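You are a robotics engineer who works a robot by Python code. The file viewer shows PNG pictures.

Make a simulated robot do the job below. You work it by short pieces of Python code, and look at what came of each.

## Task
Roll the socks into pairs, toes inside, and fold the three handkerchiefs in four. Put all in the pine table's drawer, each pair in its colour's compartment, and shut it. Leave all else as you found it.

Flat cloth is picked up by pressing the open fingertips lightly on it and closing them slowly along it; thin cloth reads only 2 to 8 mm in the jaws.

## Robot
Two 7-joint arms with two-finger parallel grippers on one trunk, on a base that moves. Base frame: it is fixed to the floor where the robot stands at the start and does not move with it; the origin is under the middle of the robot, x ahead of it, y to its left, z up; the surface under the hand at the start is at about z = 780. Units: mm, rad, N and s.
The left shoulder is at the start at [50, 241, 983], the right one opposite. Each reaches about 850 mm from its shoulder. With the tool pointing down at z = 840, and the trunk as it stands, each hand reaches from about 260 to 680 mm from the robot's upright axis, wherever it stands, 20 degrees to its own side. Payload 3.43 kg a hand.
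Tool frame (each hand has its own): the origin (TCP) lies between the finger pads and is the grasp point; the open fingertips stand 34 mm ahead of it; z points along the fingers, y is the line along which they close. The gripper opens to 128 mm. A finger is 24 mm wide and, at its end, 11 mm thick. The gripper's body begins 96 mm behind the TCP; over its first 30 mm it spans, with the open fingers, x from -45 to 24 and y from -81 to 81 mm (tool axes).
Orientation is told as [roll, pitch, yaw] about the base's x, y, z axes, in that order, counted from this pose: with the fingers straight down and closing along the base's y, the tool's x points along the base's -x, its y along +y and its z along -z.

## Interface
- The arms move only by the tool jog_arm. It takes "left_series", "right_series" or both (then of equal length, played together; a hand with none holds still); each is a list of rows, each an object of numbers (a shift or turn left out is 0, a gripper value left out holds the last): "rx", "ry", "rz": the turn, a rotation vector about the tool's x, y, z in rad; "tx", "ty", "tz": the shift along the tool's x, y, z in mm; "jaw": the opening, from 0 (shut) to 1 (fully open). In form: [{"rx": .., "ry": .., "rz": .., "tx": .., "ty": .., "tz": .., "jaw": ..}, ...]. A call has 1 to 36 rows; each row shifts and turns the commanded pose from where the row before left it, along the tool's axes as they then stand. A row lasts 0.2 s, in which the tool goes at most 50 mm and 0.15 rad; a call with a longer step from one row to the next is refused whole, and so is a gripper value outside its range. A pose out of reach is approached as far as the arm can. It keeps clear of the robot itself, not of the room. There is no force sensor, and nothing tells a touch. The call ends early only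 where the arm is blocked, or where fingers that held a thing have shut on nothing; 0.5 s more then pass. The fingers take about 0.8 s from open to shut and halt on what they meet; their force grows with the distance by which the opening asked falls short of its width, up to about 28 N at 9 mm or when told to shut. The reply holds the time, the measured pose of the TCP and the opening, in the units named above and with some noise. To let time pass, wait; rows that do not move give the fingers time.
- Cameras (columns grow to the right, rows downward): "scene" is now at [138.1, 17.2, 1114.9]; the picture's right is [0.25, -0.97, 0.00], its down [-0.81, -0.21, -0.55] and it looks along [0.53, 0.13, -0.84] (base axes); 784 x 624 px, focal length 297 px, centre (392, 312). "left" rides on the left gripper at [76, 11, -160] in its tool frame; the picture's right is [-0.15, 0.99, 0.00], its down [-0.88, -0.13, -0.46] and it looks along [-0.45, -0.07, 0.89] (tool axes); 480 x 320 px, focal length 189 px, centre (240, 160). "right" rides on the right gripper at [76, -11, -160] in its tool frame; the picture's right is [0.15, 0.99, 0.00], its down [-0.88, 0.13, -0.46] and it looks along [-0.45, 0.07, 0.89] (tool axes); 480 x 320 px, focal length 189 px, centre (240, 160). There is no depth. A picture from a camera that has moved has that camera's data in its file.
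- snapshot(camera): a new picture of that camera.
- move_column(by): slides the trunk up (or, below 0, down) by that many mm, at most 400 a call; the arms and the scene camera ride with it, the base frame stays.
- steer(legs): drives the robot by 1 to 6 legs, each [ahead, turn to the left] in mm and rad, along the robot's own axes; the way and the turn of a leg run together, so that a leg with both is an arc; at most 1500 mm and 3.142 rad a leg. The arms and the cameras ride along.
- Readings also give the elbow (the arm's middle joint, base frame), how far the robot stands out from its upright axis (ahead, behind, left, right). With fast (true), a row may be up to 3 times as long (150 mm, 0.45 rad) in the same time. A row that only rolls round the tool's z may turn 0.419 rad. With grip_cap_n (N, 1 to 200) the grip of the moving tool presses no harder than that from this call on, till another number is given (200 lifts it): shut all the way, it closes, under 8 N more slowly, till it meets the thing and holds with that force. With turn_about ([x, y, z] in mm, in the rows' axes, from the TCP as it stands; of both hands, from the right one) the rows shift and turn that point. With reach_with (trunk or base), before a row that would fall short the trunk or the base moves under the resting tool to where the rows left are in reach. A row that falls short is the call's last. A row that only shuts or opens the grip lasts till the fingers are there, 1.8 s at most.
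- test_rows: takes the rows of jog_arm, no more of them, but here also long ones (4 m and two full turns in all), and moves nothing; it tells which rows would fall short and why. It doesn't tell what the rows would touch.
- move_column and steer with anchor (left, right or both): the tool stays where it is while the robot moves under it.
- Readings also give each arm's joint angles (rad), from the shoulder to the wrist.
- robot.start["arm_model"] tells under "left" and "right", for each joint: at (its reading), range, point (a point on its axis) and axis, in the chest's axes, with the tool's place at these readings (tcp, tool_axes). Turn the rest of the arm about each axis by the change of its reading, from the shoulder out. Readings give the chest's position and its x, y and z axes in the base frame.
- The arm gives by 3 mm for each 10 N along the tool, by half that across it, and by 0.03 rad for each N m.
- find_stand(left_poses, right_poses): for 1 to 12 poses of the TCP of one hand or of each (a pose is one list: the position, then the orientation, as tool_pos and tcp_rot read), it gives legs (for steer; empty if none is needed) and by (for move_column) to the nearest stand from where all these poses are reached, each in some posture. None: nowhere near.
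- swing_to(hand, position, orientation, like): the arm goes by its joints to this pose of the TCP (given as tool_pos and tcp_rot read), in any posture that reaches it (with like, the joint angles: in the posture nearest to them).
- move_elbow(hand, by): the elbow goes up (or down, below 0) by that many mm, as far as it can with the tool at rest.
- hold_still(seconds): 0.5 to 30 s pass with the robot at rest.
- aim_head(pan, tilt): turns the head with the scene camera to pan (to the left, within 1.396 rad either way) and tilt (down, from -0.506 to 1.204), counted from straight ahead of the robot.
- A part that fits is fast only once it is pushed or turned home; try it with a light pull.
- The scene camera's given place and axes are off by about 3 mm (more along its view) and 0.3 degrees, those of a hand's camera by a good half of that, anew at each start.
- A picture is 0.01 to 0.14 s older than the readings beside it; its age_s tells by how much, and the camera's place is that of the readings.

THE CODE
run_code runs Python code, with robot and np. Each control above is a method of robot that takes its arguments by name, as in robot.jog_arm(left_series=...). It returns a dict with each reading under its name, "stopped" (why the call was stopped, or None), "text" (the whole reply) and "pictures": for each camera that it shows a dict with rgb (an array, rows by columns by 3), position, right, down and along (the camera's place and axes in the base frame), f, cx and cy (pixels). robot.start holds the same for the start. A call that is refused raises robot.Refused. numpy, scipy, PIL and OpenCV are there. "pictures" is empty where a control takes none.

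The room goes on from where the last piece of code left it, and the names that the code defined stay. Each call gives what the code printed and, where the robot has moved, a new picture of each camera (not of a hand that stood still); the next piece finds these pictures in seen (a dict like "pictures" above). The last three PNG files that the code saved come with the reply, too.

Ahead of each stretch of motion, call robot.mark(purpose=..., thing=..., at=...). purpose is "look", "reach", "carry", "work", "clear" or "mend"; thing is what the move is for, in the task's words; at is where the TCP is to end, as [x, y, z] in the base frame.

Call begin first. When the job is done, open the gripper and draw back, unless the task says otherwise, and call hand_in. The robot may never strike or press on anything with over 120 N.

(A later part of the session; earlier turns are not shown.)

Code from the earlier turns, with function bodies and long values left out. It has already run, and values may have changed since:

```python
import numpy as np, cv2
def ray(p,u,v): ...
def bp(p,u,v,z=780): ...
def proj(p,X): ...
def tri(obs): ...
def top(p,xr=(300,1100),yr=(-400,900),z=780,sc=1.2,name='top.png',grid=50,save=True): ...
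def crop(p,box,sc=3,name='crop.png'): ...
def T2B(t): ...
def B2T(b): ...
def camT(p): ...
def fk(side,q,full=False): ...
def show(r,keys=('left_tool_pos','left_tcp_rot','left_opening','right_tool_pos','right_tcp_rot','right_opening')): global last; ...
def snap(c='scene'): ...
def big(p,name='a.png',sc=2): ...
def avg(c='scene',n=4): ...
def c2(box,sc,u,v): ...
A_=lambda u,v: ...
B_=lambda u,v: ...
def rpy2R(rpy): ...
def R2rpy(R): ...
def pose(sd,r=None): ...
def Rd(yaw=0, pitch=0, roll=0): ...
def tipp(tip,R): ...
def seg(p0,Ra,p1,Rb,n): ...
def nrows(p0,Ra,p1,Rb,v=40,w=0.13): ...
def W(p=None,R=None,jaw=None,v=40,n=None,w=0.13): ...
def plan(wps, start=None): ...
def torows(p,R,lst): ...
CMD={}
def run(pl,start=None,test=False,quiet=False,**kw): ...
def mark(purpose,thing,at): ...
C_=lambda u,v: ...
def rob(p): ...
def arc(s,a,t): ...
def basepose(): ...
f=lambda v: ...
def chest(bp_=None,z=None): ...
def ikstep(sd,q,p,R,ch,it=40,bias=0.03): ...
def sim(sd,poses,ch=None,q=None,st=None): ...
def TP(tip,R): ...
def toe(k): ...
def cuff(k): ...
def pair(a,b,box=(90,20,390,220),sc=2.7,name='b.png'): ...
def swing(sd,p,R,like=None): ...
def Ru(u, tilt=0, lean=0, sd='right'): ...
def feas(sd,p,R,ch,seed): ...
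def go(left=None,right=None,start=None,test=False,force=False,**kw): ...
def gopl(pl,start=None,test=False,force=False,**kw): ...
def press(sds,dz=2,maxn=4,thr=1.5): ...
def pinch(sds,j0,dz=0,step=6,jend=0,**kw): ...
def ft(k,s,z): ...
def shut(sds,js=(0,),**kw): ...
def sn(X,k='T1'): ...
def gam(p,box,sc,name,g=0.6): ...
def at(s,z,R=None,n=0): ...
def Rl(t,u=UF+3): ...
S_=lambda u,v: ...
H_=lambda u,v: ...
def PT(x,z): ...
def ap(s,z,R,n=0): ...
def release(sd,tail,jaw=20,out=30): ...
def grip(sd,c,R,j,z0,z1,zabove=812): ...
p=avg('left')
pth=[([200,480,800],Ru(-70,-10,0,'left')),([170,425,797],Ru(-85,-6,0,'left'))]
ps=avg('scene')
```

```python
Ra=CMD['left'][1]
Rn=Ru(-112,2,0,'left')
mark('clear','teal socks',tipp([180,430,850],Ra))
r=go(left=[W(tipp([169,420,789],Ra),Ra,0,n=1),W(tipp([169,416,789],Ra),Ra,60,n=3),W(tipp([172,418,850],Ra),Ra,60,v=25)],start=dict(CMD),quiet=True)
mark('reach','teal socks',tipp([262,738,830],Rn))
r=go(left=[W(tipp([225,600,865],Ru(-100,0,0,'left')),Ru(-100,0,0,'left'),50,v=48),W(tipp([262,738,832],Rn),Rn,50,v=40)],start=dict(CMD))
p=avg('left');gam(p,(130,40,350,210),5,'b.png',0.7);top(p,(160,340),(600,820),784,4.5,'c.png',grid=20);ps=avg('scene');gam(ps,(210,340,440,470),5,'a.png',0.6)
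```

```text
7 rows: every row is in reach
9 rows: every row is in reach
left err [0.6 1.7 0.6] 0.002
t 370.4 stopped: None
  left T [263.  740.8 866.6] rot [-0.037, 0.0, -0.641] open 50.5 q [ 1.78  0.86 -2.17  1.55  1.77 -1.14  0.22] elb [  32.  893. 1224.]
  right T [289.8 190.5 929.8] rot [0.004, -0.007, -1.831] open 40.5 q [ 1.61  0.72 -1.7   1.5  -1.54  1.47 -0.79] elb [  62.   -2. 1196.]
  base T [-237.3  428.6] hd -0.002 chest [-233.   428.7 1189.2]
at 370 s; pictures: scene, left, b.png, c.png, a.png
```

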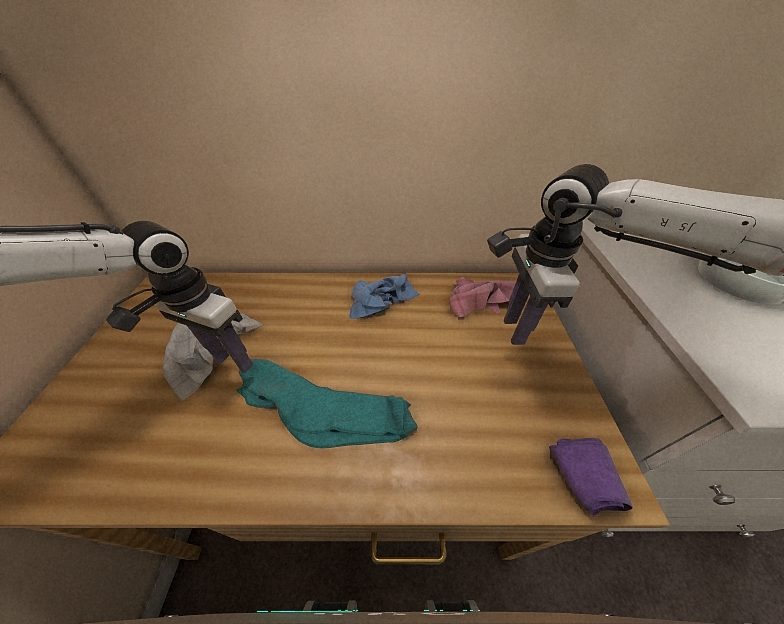

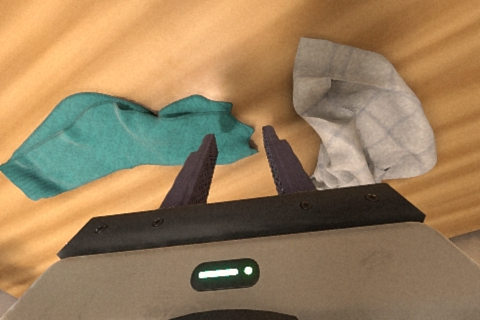

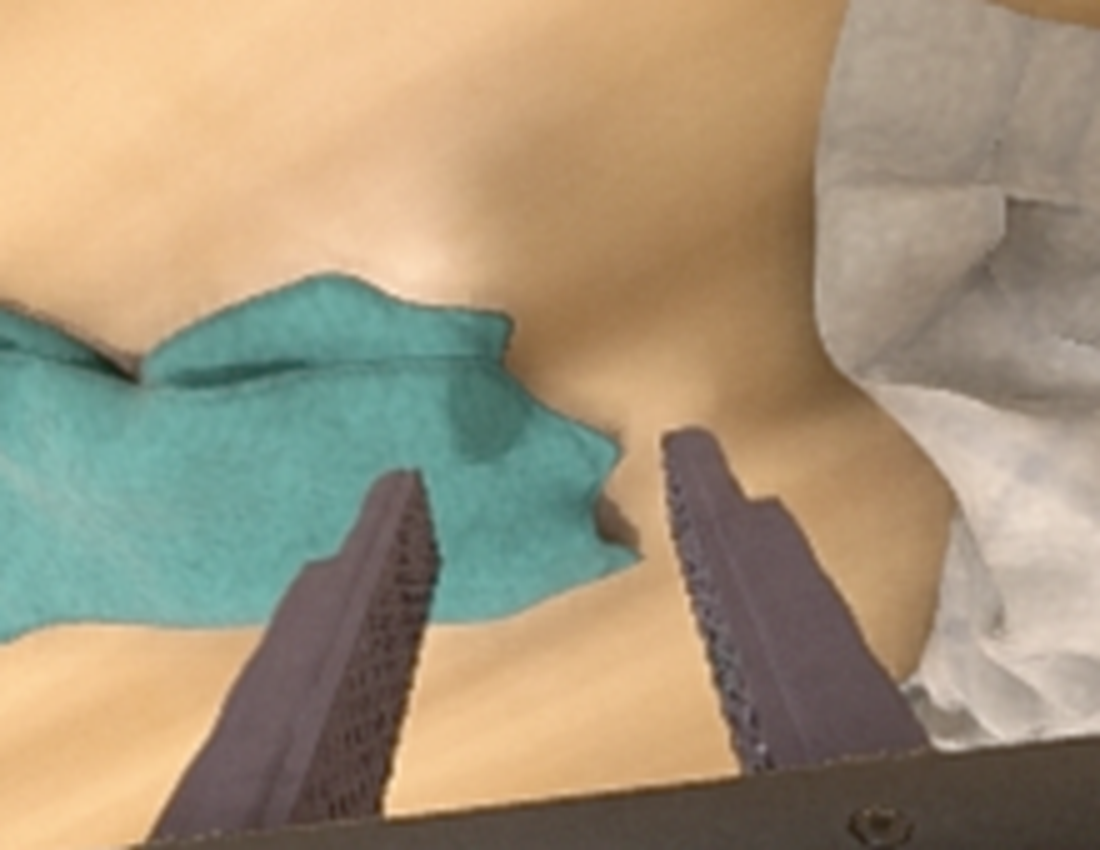

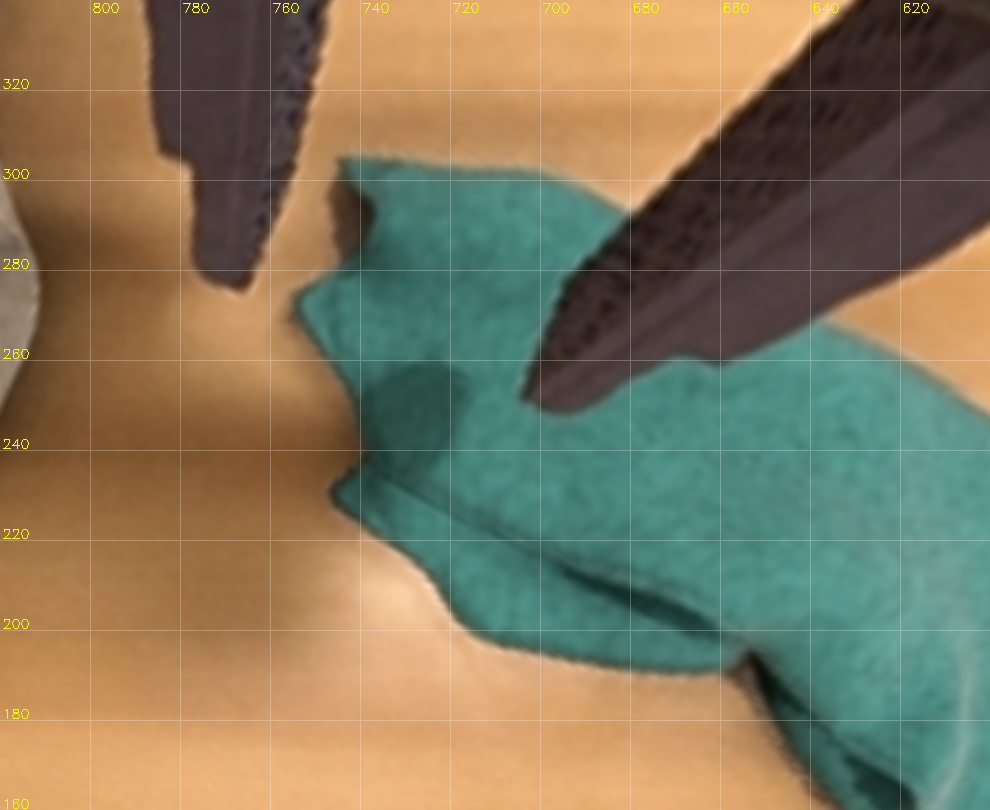

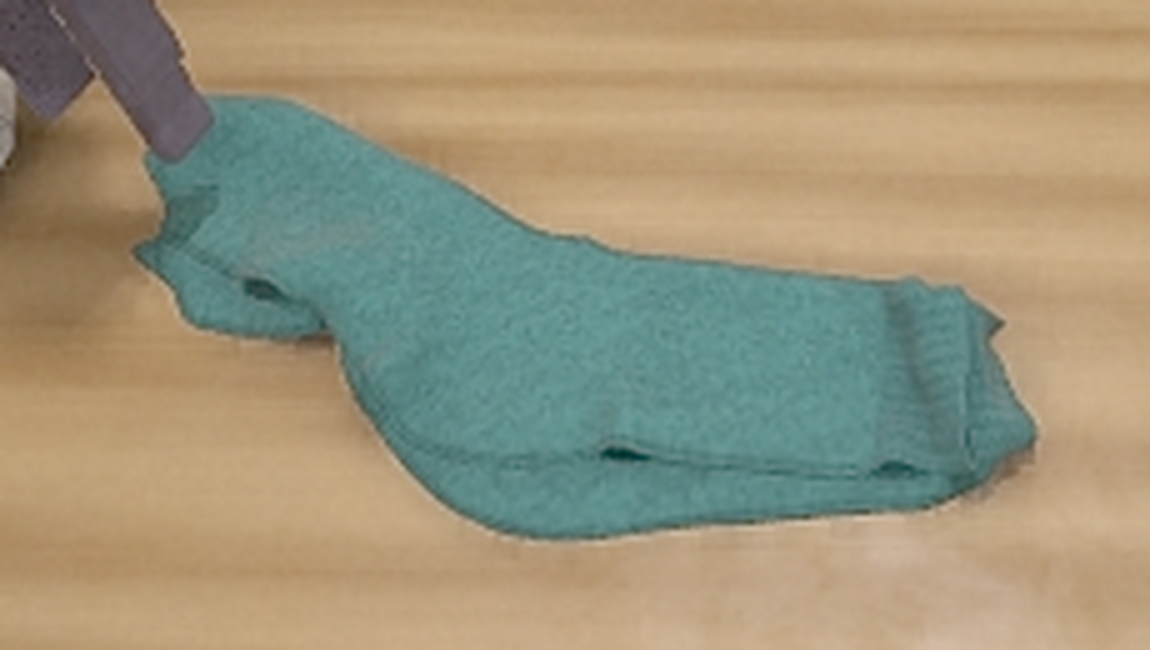

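```python
import time
print(pose('left'),pose('right'))
ps=avg('scene'); pl=avg('left')
big(ps,'s.png',2); big(pl,'l.png',2)
top(ps,(0,620),(300,1000),783,1.5,'t.png',50)
```

```text
(array([263.04654751, 740.81429106, 866.6       ]), array([[-0.92693832,  0.37495693, -0.01387974],
       [ 0.37521373,  0.92630391, -0.03428889],
       [ 0.        , -0.03699156, -0.99931558]])) (array([289.76414533, 190.50286108, 929.8       ]), array([[ 0.00383091,  0.99998477,  0.00397314],
       [ 0.99996816, -0.00380297, -0.00701516],
       [-0.00699994,  0.00399989, -0.9999675 ]]))
at 370 s; pictures: s.png, l.png, t.png
```

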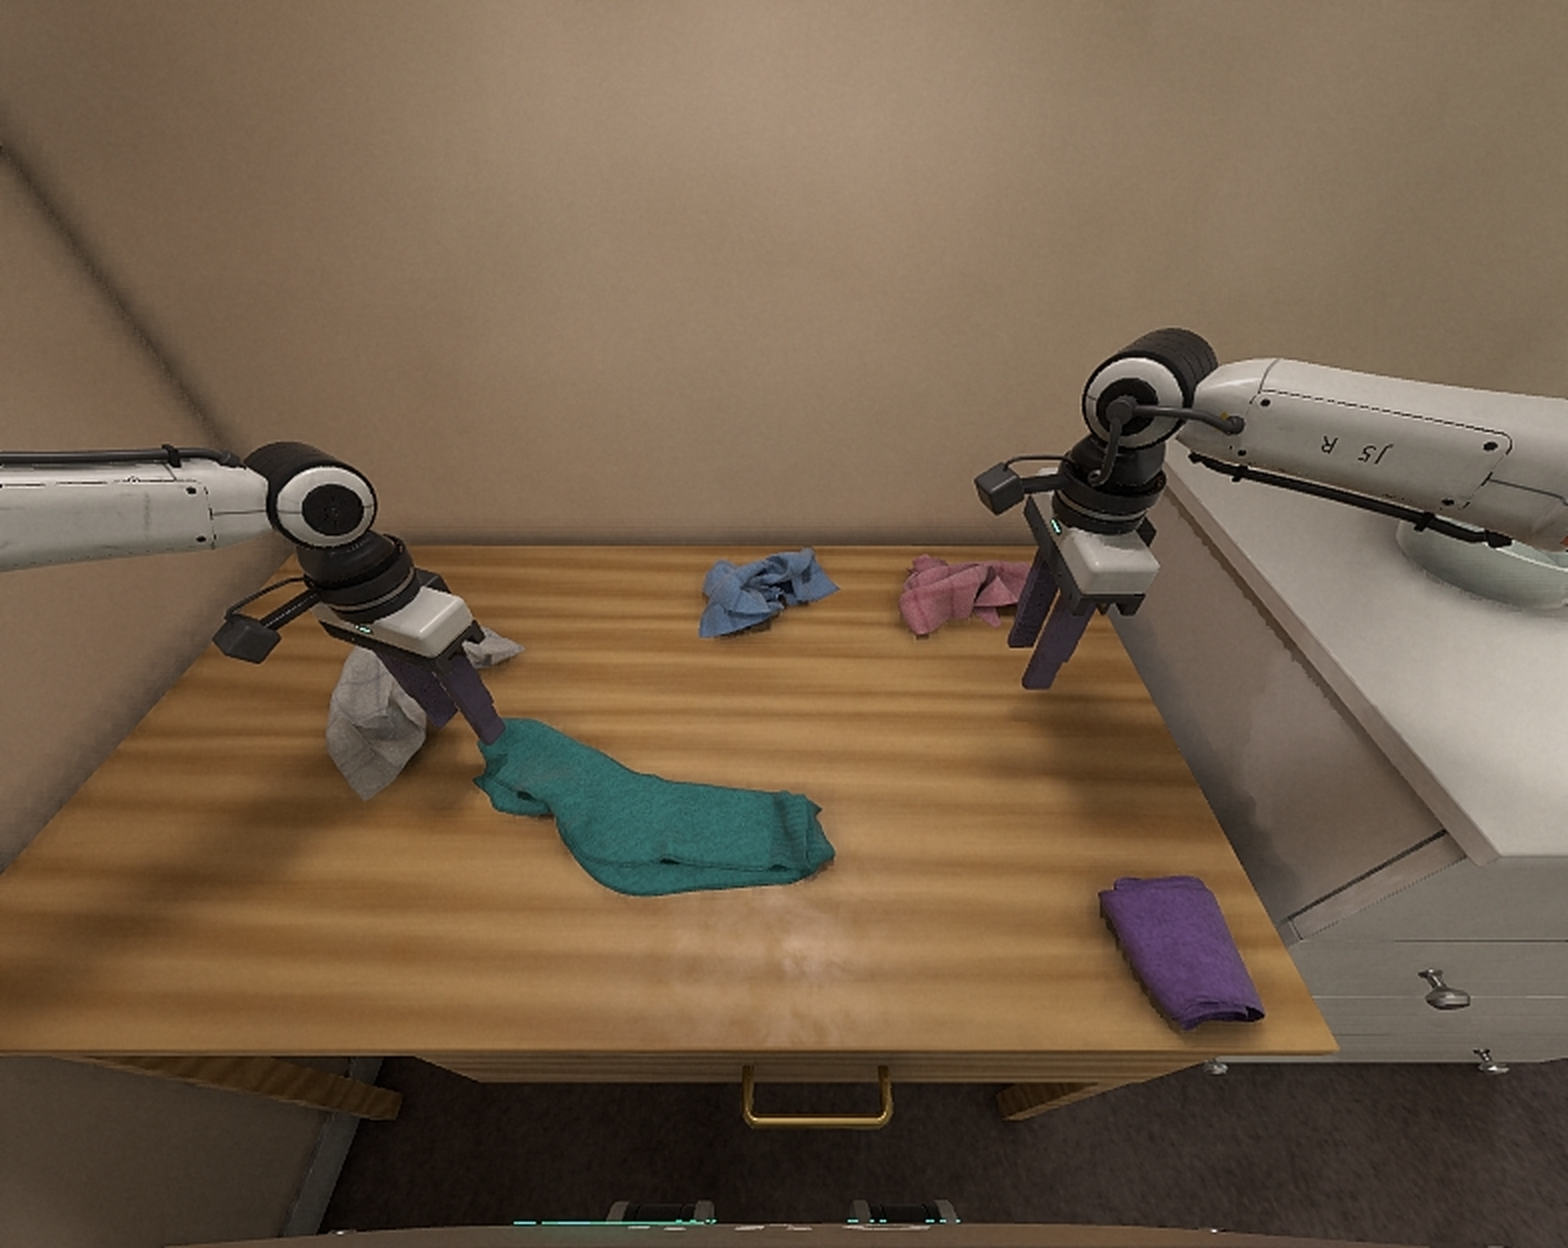

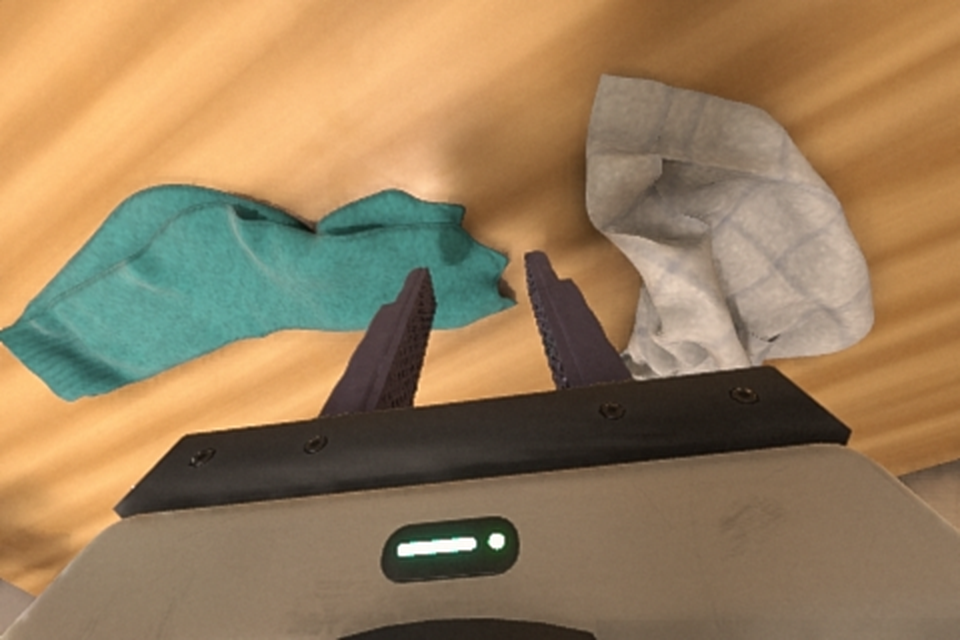

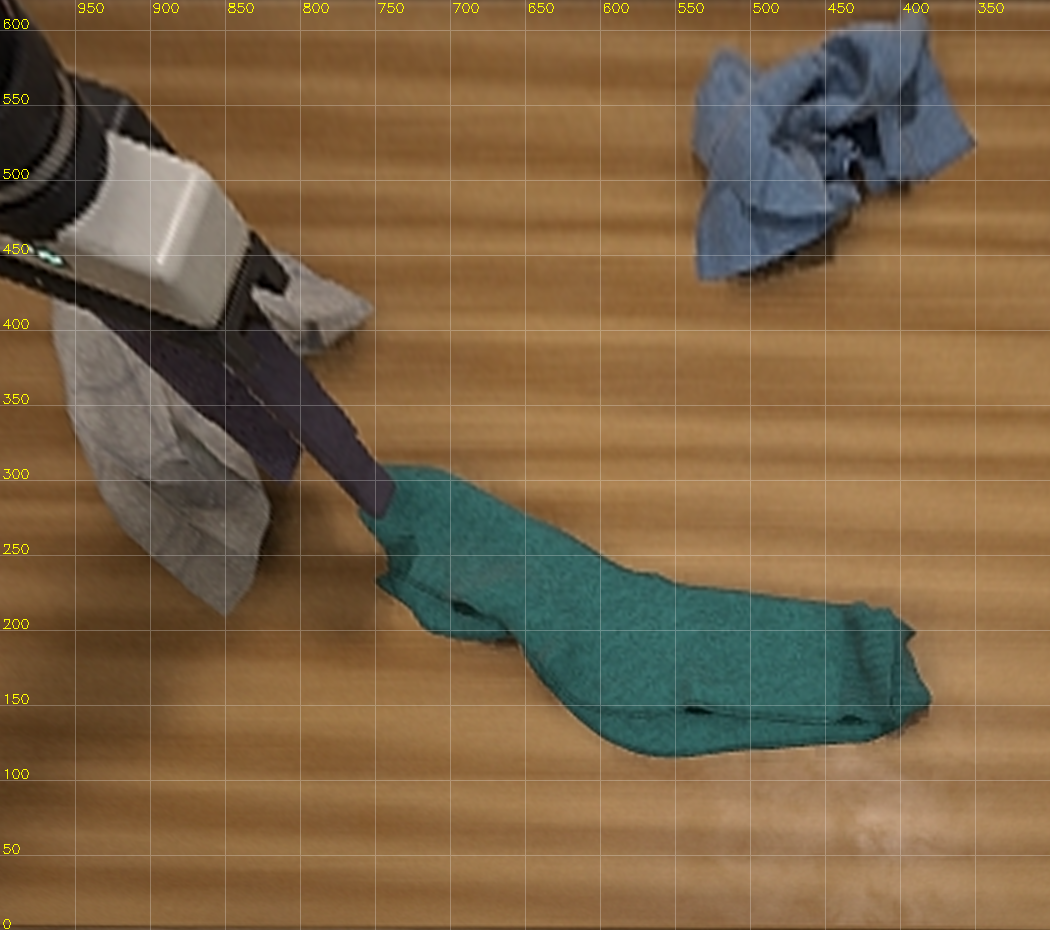

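```python
top(pl,(150,350),(600,820),784,4.5,'t.png',20)
crop(pl,(140,70,290,190),7,'c.png')
print(CMD['left'])
import dis
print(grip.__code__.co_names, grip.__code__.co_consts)
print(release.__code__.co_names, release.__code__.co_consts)
```

```text
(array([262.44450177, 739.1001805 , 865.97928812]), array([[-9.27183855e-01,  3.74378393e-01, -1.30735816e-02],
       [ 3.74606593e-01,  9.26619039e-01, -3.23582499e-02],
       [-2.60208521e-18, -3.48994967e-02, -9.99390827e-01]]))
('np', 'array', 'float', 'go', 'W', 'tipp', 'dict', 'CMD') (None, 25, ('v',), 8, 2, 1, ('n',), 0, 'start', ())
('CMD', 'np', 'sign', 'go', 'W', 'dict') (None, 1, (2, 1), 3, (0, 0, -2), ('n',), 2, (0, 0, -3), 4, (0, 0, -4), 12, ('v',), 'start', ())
at 370 s; pictures: t.png, c.png
```

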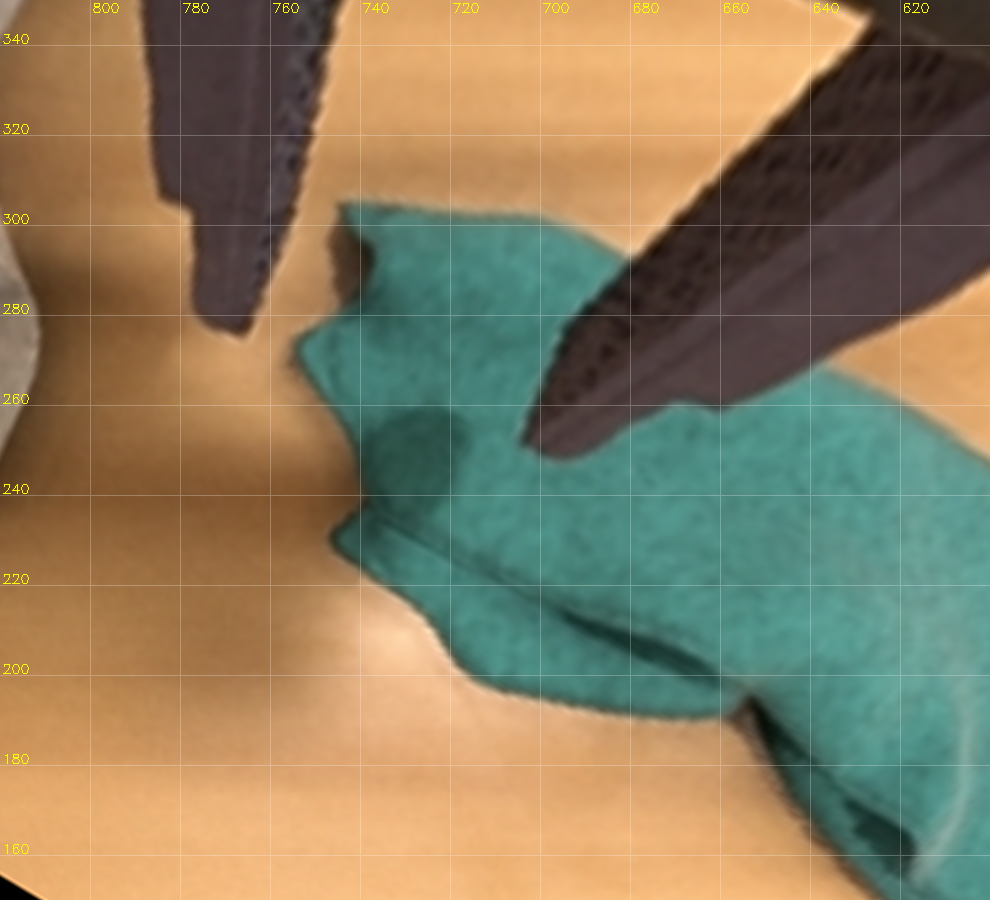

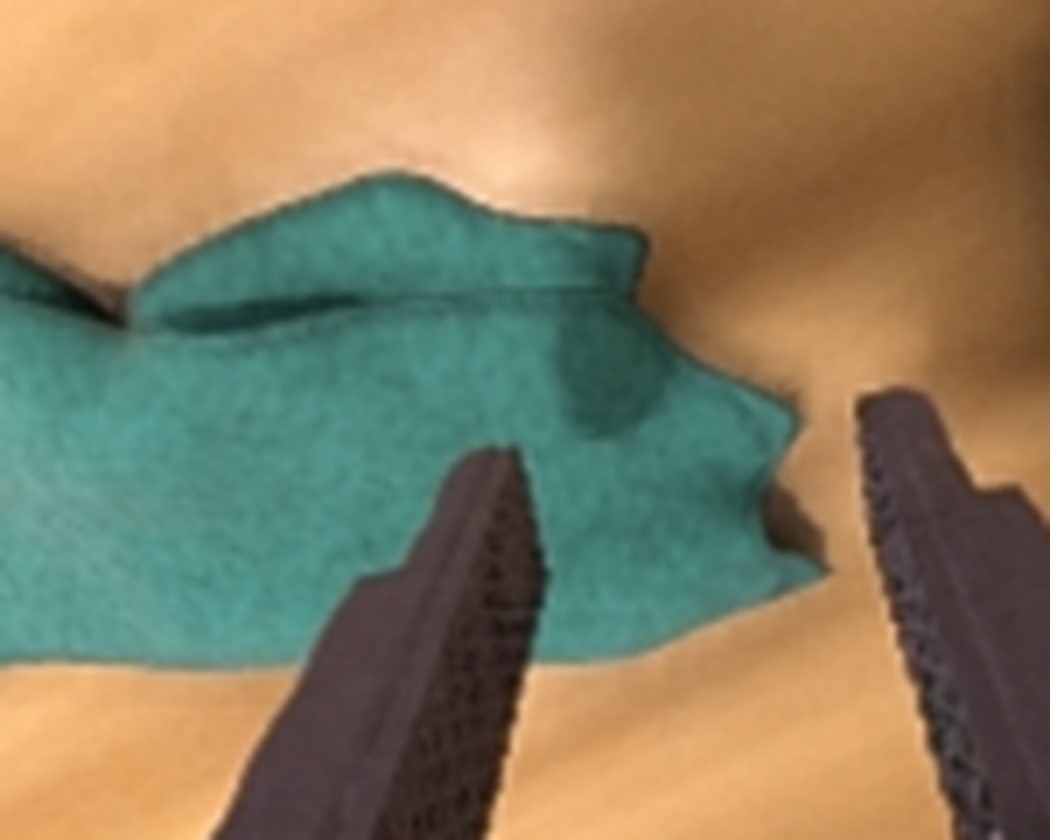

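```python
R=Ru(-112,2,0,'left')
mark('reach','teal socks',(260,735,814))
r=grip('left',(259.5,735.5),R,52,781,779.5,812)
pl=avg('left'); crop(pl,(140,70,290,190),7,'c.png')
ps=avg('scene'); crop(ps,(190,310,430,460),5,'s.png')
```

```text
8 rows: every row is in reach
left err [ 1.5 -0.7  4.3] 0.002
t 374.2 stopped: None
  left T [261.4 735.9 817.8] rot [-0.035, 0.0, -0.642] open 3.7 q [ 1.64  0.83 -2.11  1.5   1.7  -1.07  0.24] elb [  40.  886. 1193.]
  right T [289.4 190.2 929.9] rot [0.004, -0.007, -1.831] open 40.5 q [ 1.61  0.72 -1.7   1.5  -1.54  1.47 -0.79] elb [  62.   -2. 1196.]
  base T [-237.3  428.6] hd -0.002 chest [-233.4  428.3 1188.5]
at 374 s; pictures: scene, left, c.png, s.png
```

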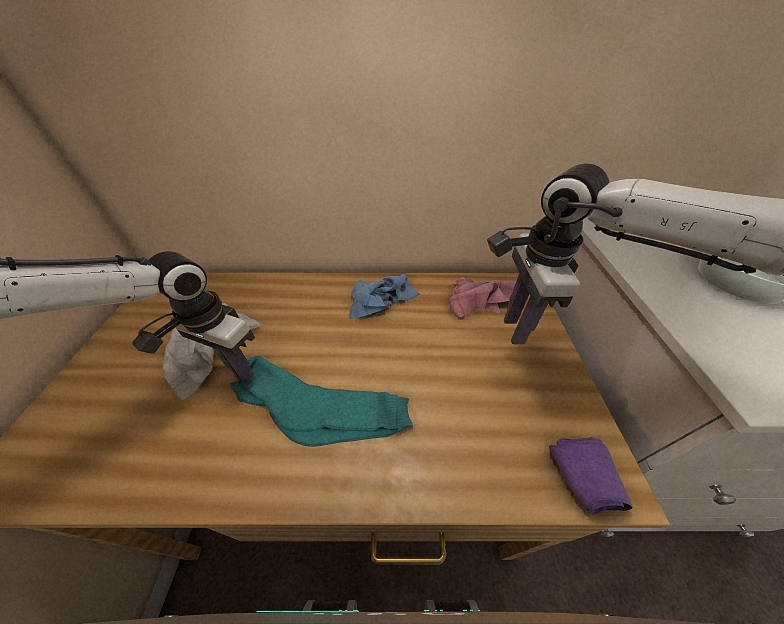

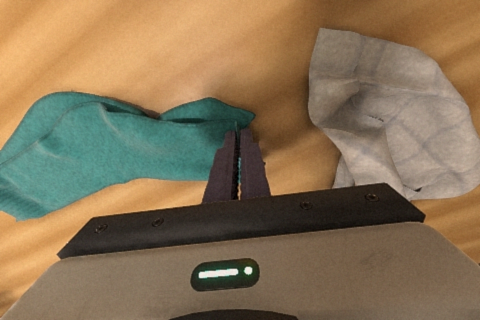

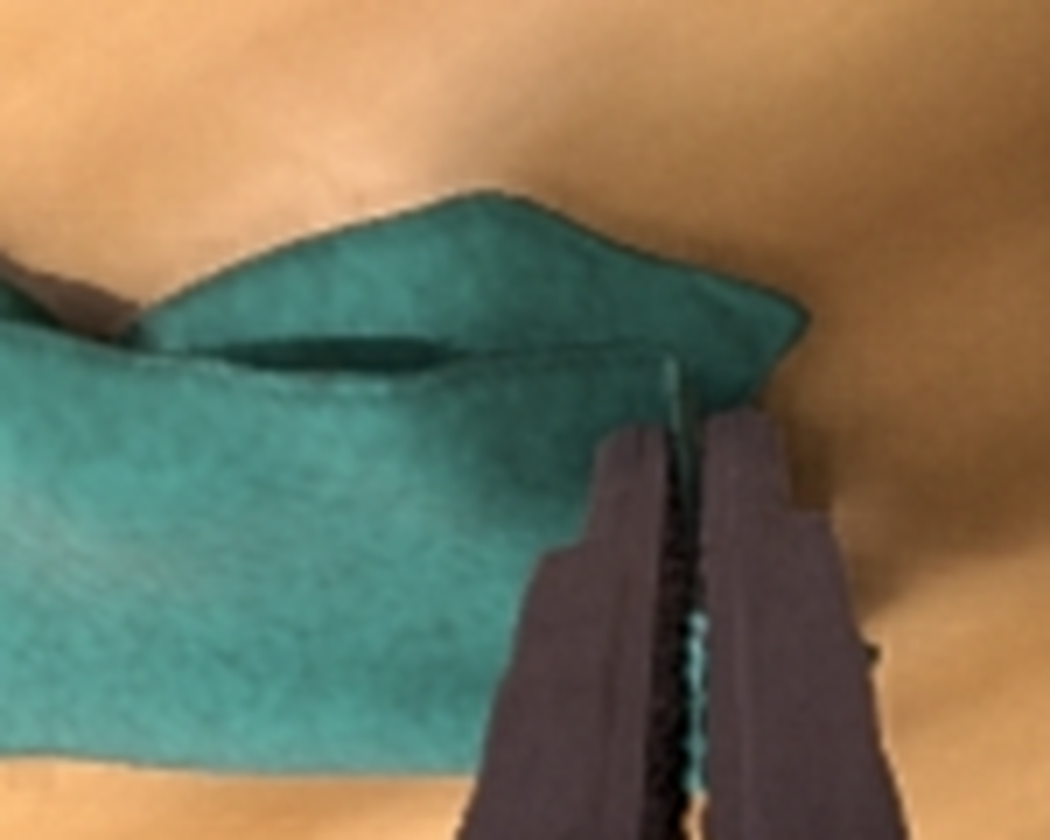

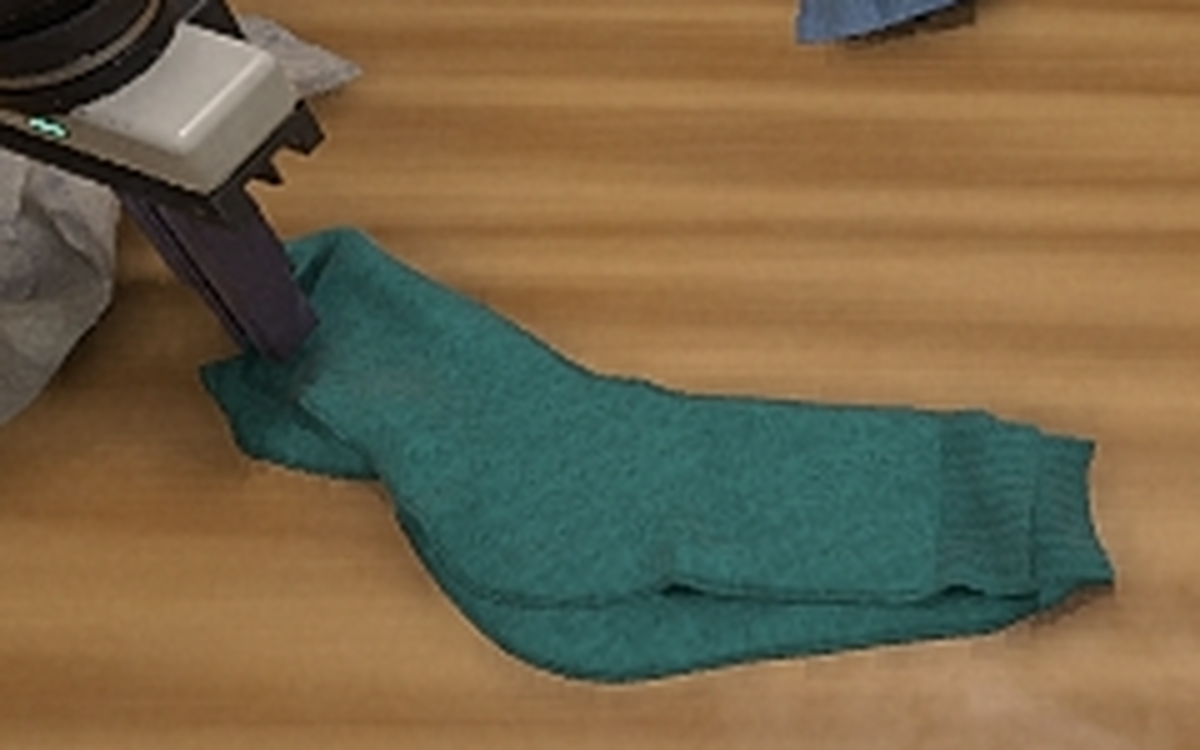

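```python
def U(a): return np.array([np.cos(np.radians(a)),np.sin(np.radians(a))])
def AP(c,u,x,z,t,uu=None,sd='left',lean=0):
    R=Ru(u if uu is None else uu,t,lean,sd); p=np.r_[np.array(c)+x*U(u),z]
    return tipp(p,R),R
c1=(259.5,735.5)
mark('work','teal socks',(250,712,850))
r=go(left=[W(*AP(c1,-112,4,803,-10),v=14),W(*AP(c1,-112,20,820,-30),v=14)],start=dict(CMD))
pl=avg('left'); crop(pl,(120,60,300,200),6,'c.png')
ps=avg('scene'); crop(ps,(190,310,430,460),5,'s.png')
```

```text
5 rows: every row is in reach
left err [1.3 0.9 1.9] 0.003
t 375.7 stopped: None
  left T [246.9 702.1 851.3] rot [0.522, 0.002, -0.641] open 3.6 q [ 1.68  0.58 -2.15  1.78  1.19 -1.44  0.92] elb [  86.  824. 1208.]
  right T [289.8 190.5 929.8] rot [0.004, -0.007, -1.831] open 40.5 q [ 1.61  0.72 -1.7   1.5  -1.54  1.47 -0.79] elb [  62.   -2. 1197.]
  base T [-237.3  428.6] hd -0.002 chest [-233.   428.7 1190.4]
at 376 s; pictures: scene, left, c.png, s.png
```

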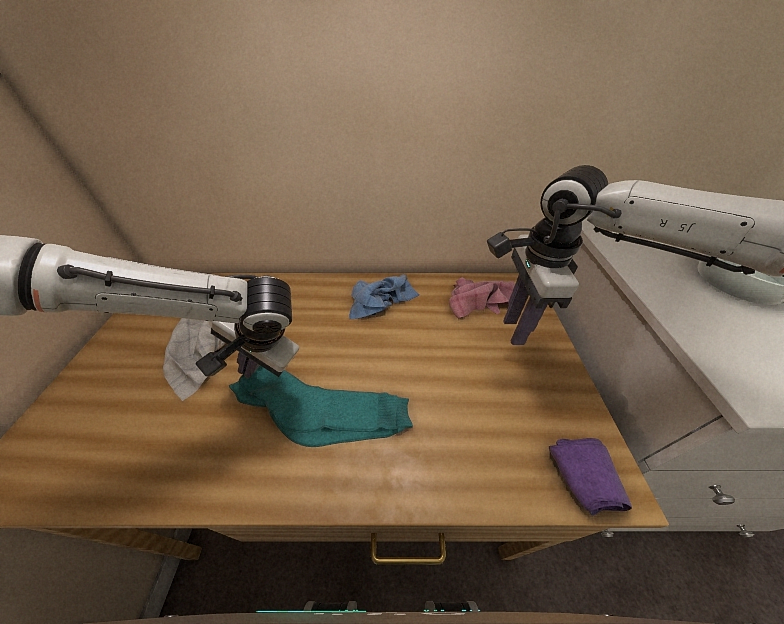

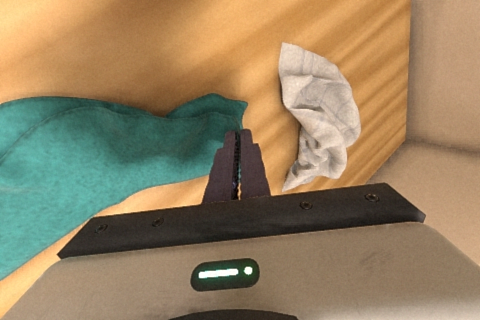

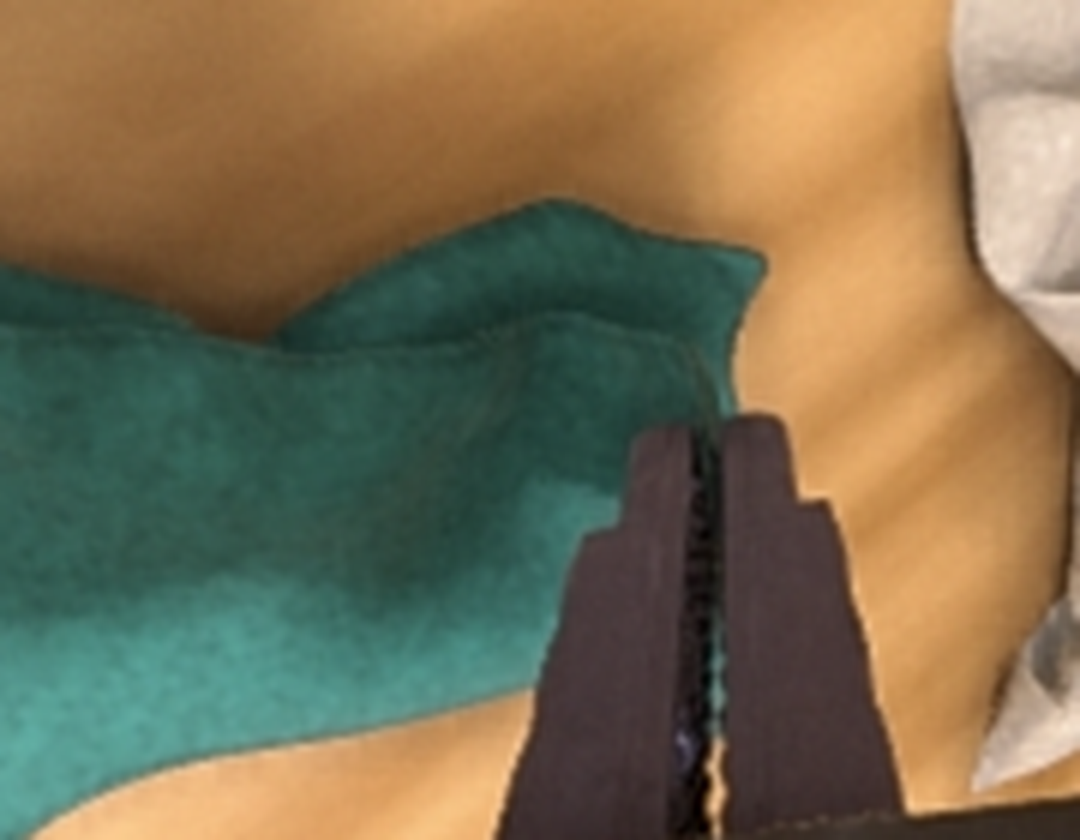

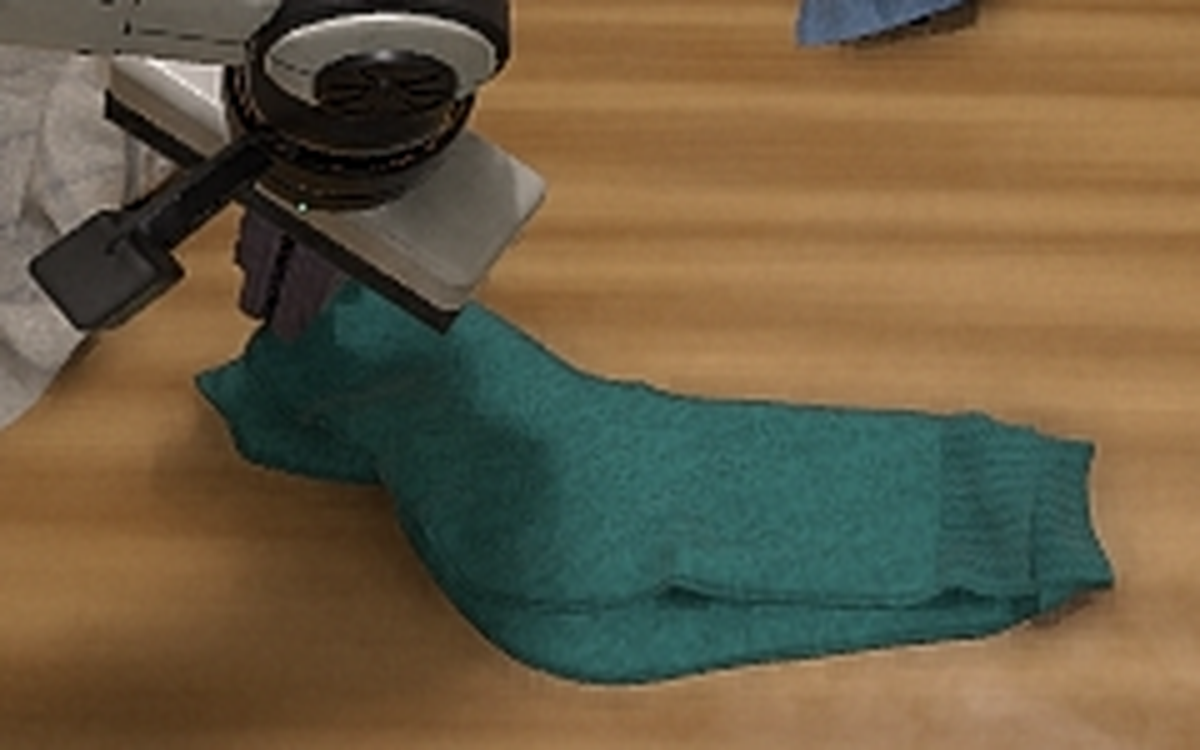

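```python
print(tri([(pl,248,103.3),(ps,229.4,385.6)]))
print(bp(pl,248,103.3,784),bp(ps,229.4,385.6,784))
print(tri([(pl,120+555/6,60+200/6),(ps,190+243/5,310+455/5)]))
gam(pl,(170,80,270,160),10,'c.png',0.55)
gam(ps,(215,350,285,410),14,'s.png',0.55)
```

```text
(array([239.36014003, 764.39498122, 788.35415068]), [array([ 0. , -0.1]), array([ 0.1, -0. ])])
[241.30998602 766.31553975 784.        ] [241.81034509 767.19794542 784.        ]
(array([203.00364395, 730.76985867, 791.91391314]), [array([ 0.1, -0.4]), array([ 0.2, -0.1])])
at 376 s; pictures: c.png, s.png
```

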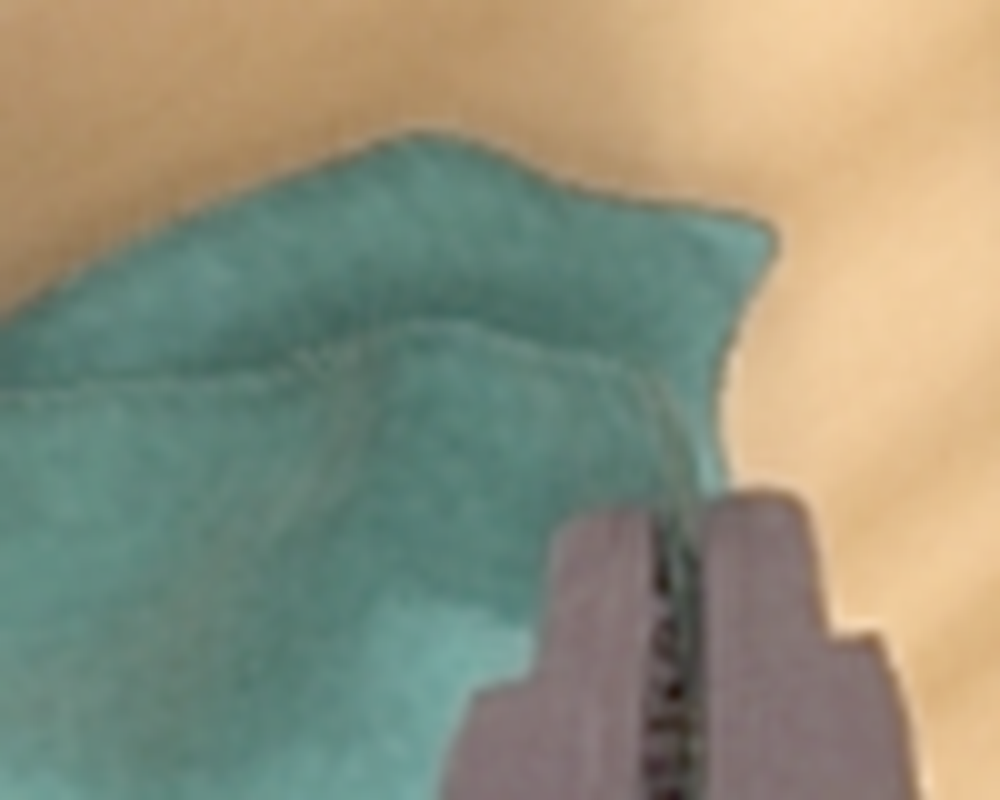

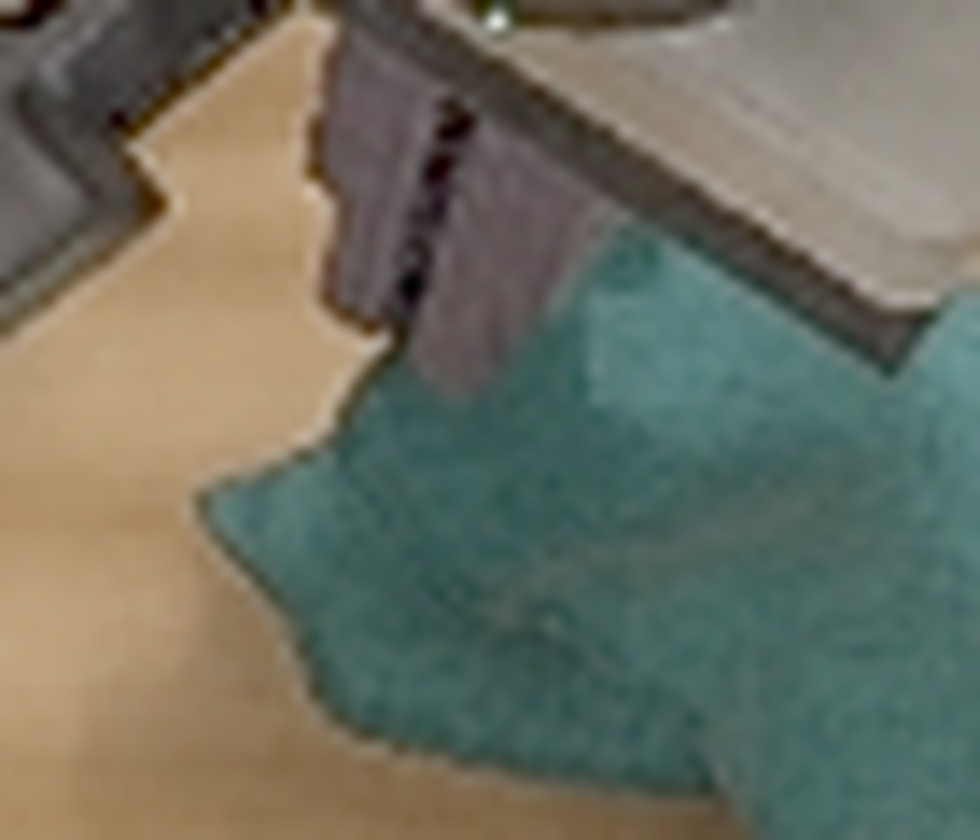

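```python
for X in [(283,770,784),(270,750,784),(262,738,784),(255,750,784),(252,717,820)]:
    a=np.array(proj(ps,np.array(X,float))); b=np.array(proj(pl,np.array(X,float)))
    print(X,((a[:2]-[215,350])*14).round(),((b[:2]-[170,80])*10).round())
print(bp(ps,215+335/14,350+450/14,784),bp(ps,215+385/14,350+340/14,784))
print(bp(pl,170+73,80+33,784),bp(pl,170+72,80+48,784))
```

```text
(283, 770, 784) [283. 264.] [929. 474.]
(270, 750, 784) [382. 336.] [784. 489.]
(262, 738, 784) [442. 380.] [690. 498.]
(255, 750, 784) [348. 421.] [734. 398.]
(252, 717, 820) [477. 306.] [667. 610.]
[249.94761347 750.16134096 784.        ] [269.18085088 749.2859777  784.        ]
[247.30756118 754.05540782 784.        ] [262.87321328 742.81139438 784.        ]
at 376 s; pictures: none, as the robot has not moved
```

```python
mark('work','teal socks',(222,640,820))
r=go(left=[W(*AP(c1,-112,52,822,-52),v=16),W(*AP(c1,-112,78,803,-62),v=14)],start=dict(CMD))
pl=avg('left'); gam(pl,(120,40,320,200),5,'c.png',0.7)
ps=avg('scene'); gam(ps,(190,310,430,460),5,'s.png',0.7)
```

```text
6 rows: every row is in reach
left err [-0.1  0.4  0.9] 0.005
t 377.4 stopped: None
  left T [219.  635.7 819.9] rot [1.086, -0.003, -0.641] open 3.6 q [ 1.44  0.03 -2.31  1.51  1.11 -1.87  1.29] elb [ 124.  662. 1135.]
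  right T [289.7 190.6 930.1] rot [0.004, -0.007, -1.831] open 40.5 q [ 1.61  0.72 -1.7   1.5  -1.54  1.47 -0.79] elb [  62.   -2. 1196.]
  base T [-237.3  428.6] hd -0.002 chest [-233.2  428.8 1188.3]
at 377 s; pictures: scene, left, c.png, s.png
```

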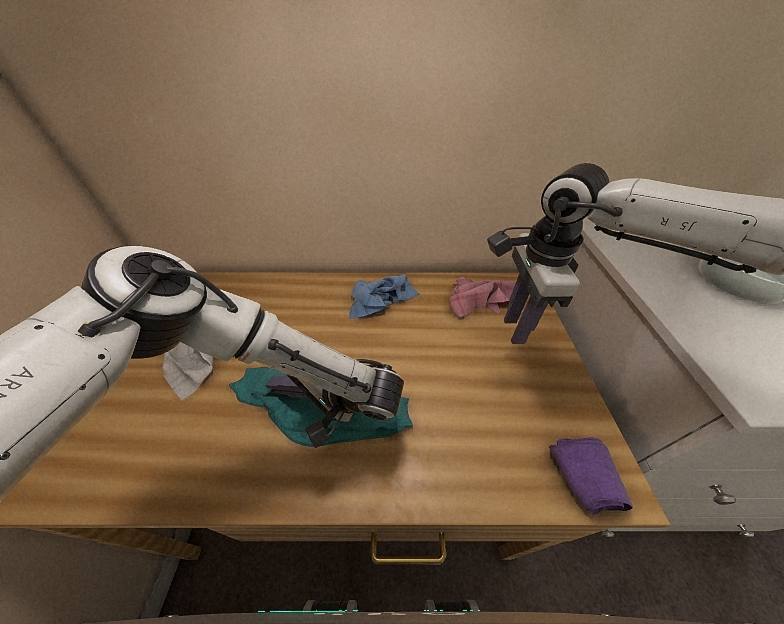

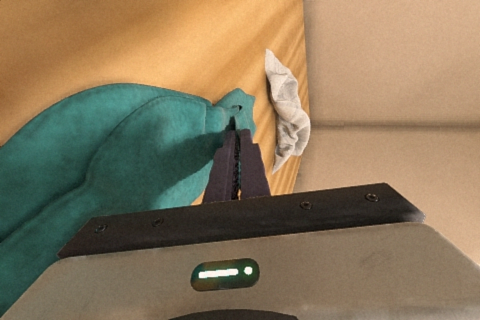

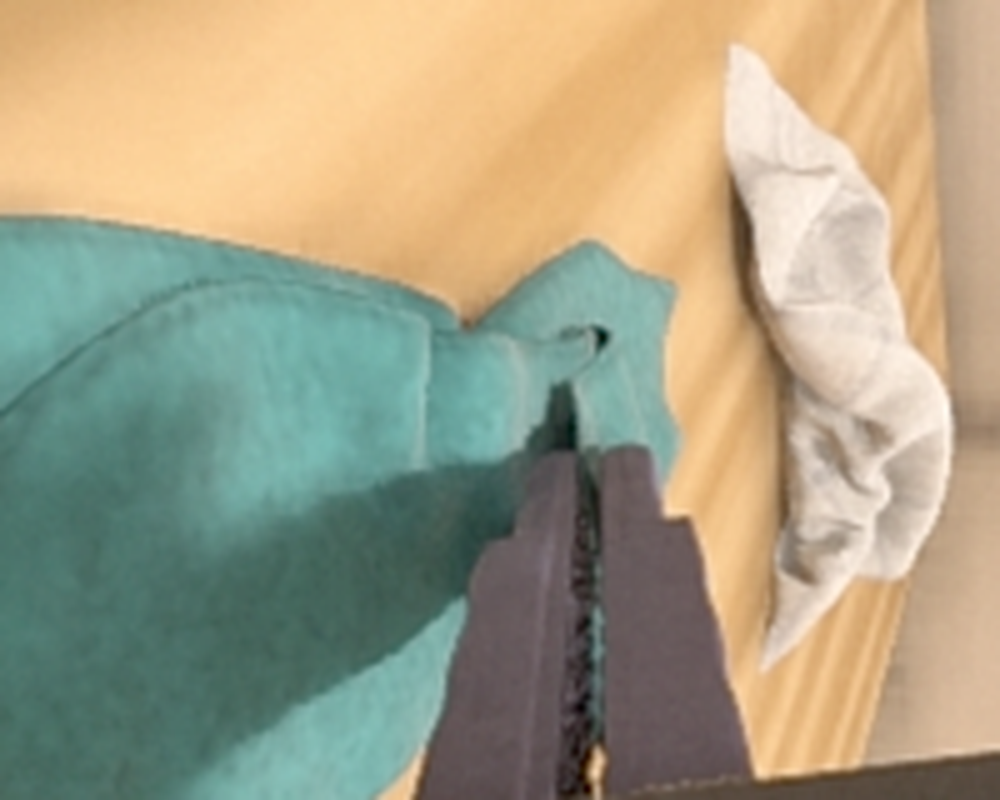

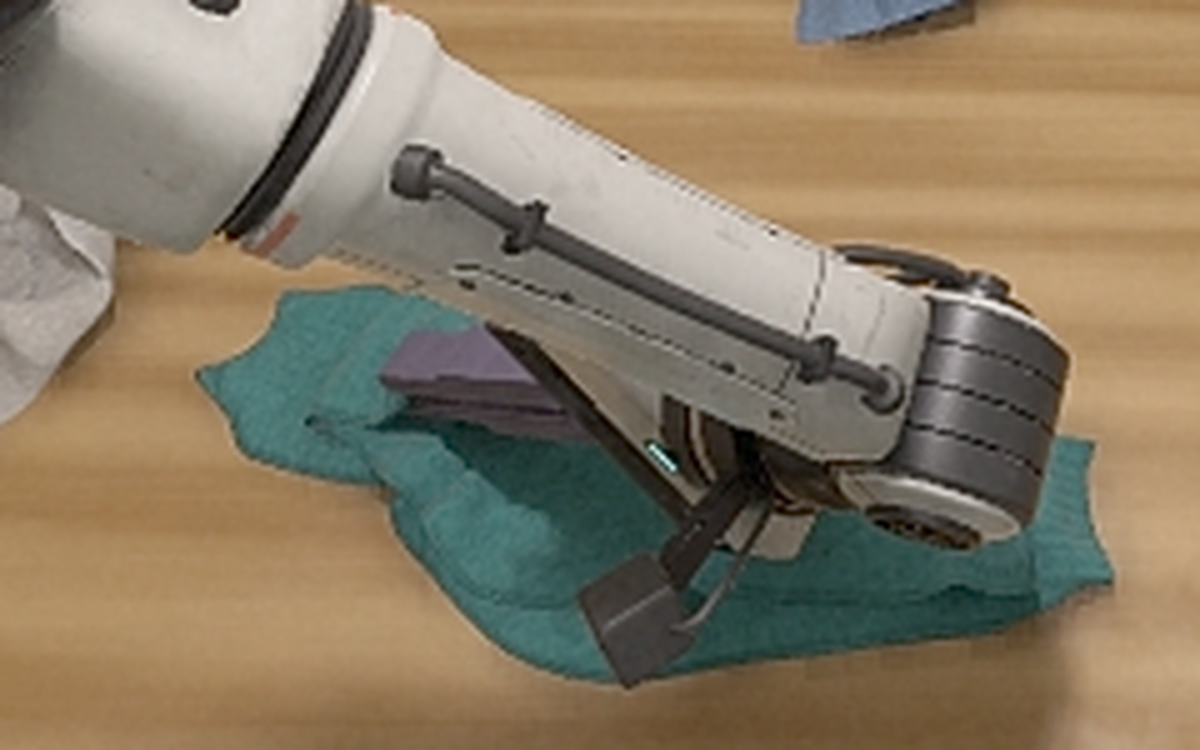

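```python
top(ps,(120,360),(560,820),786,4,'t.png',20)
print(tri([(pl,120+600/5,40+338/5),(ps,190+312/5,310+422/5)]))
print(bp(ps,190+197/5,310+375/5,784),bp(ps,190+282/5,310+293/5,784),bp(ps,190+265/5,310+340/5,784))
```

```text
(array([216.55938221, 707.50150777, 791.33998966]), [array([-0.1, -0.3]), array([ 0.1, -0.2])])
[242.06894306 766.4372427  784.        ] [282.30495244 744.52365171 784.        ] [258.74824676 743.81144621 784.        ]
at 377 s; pictures: t.png
```

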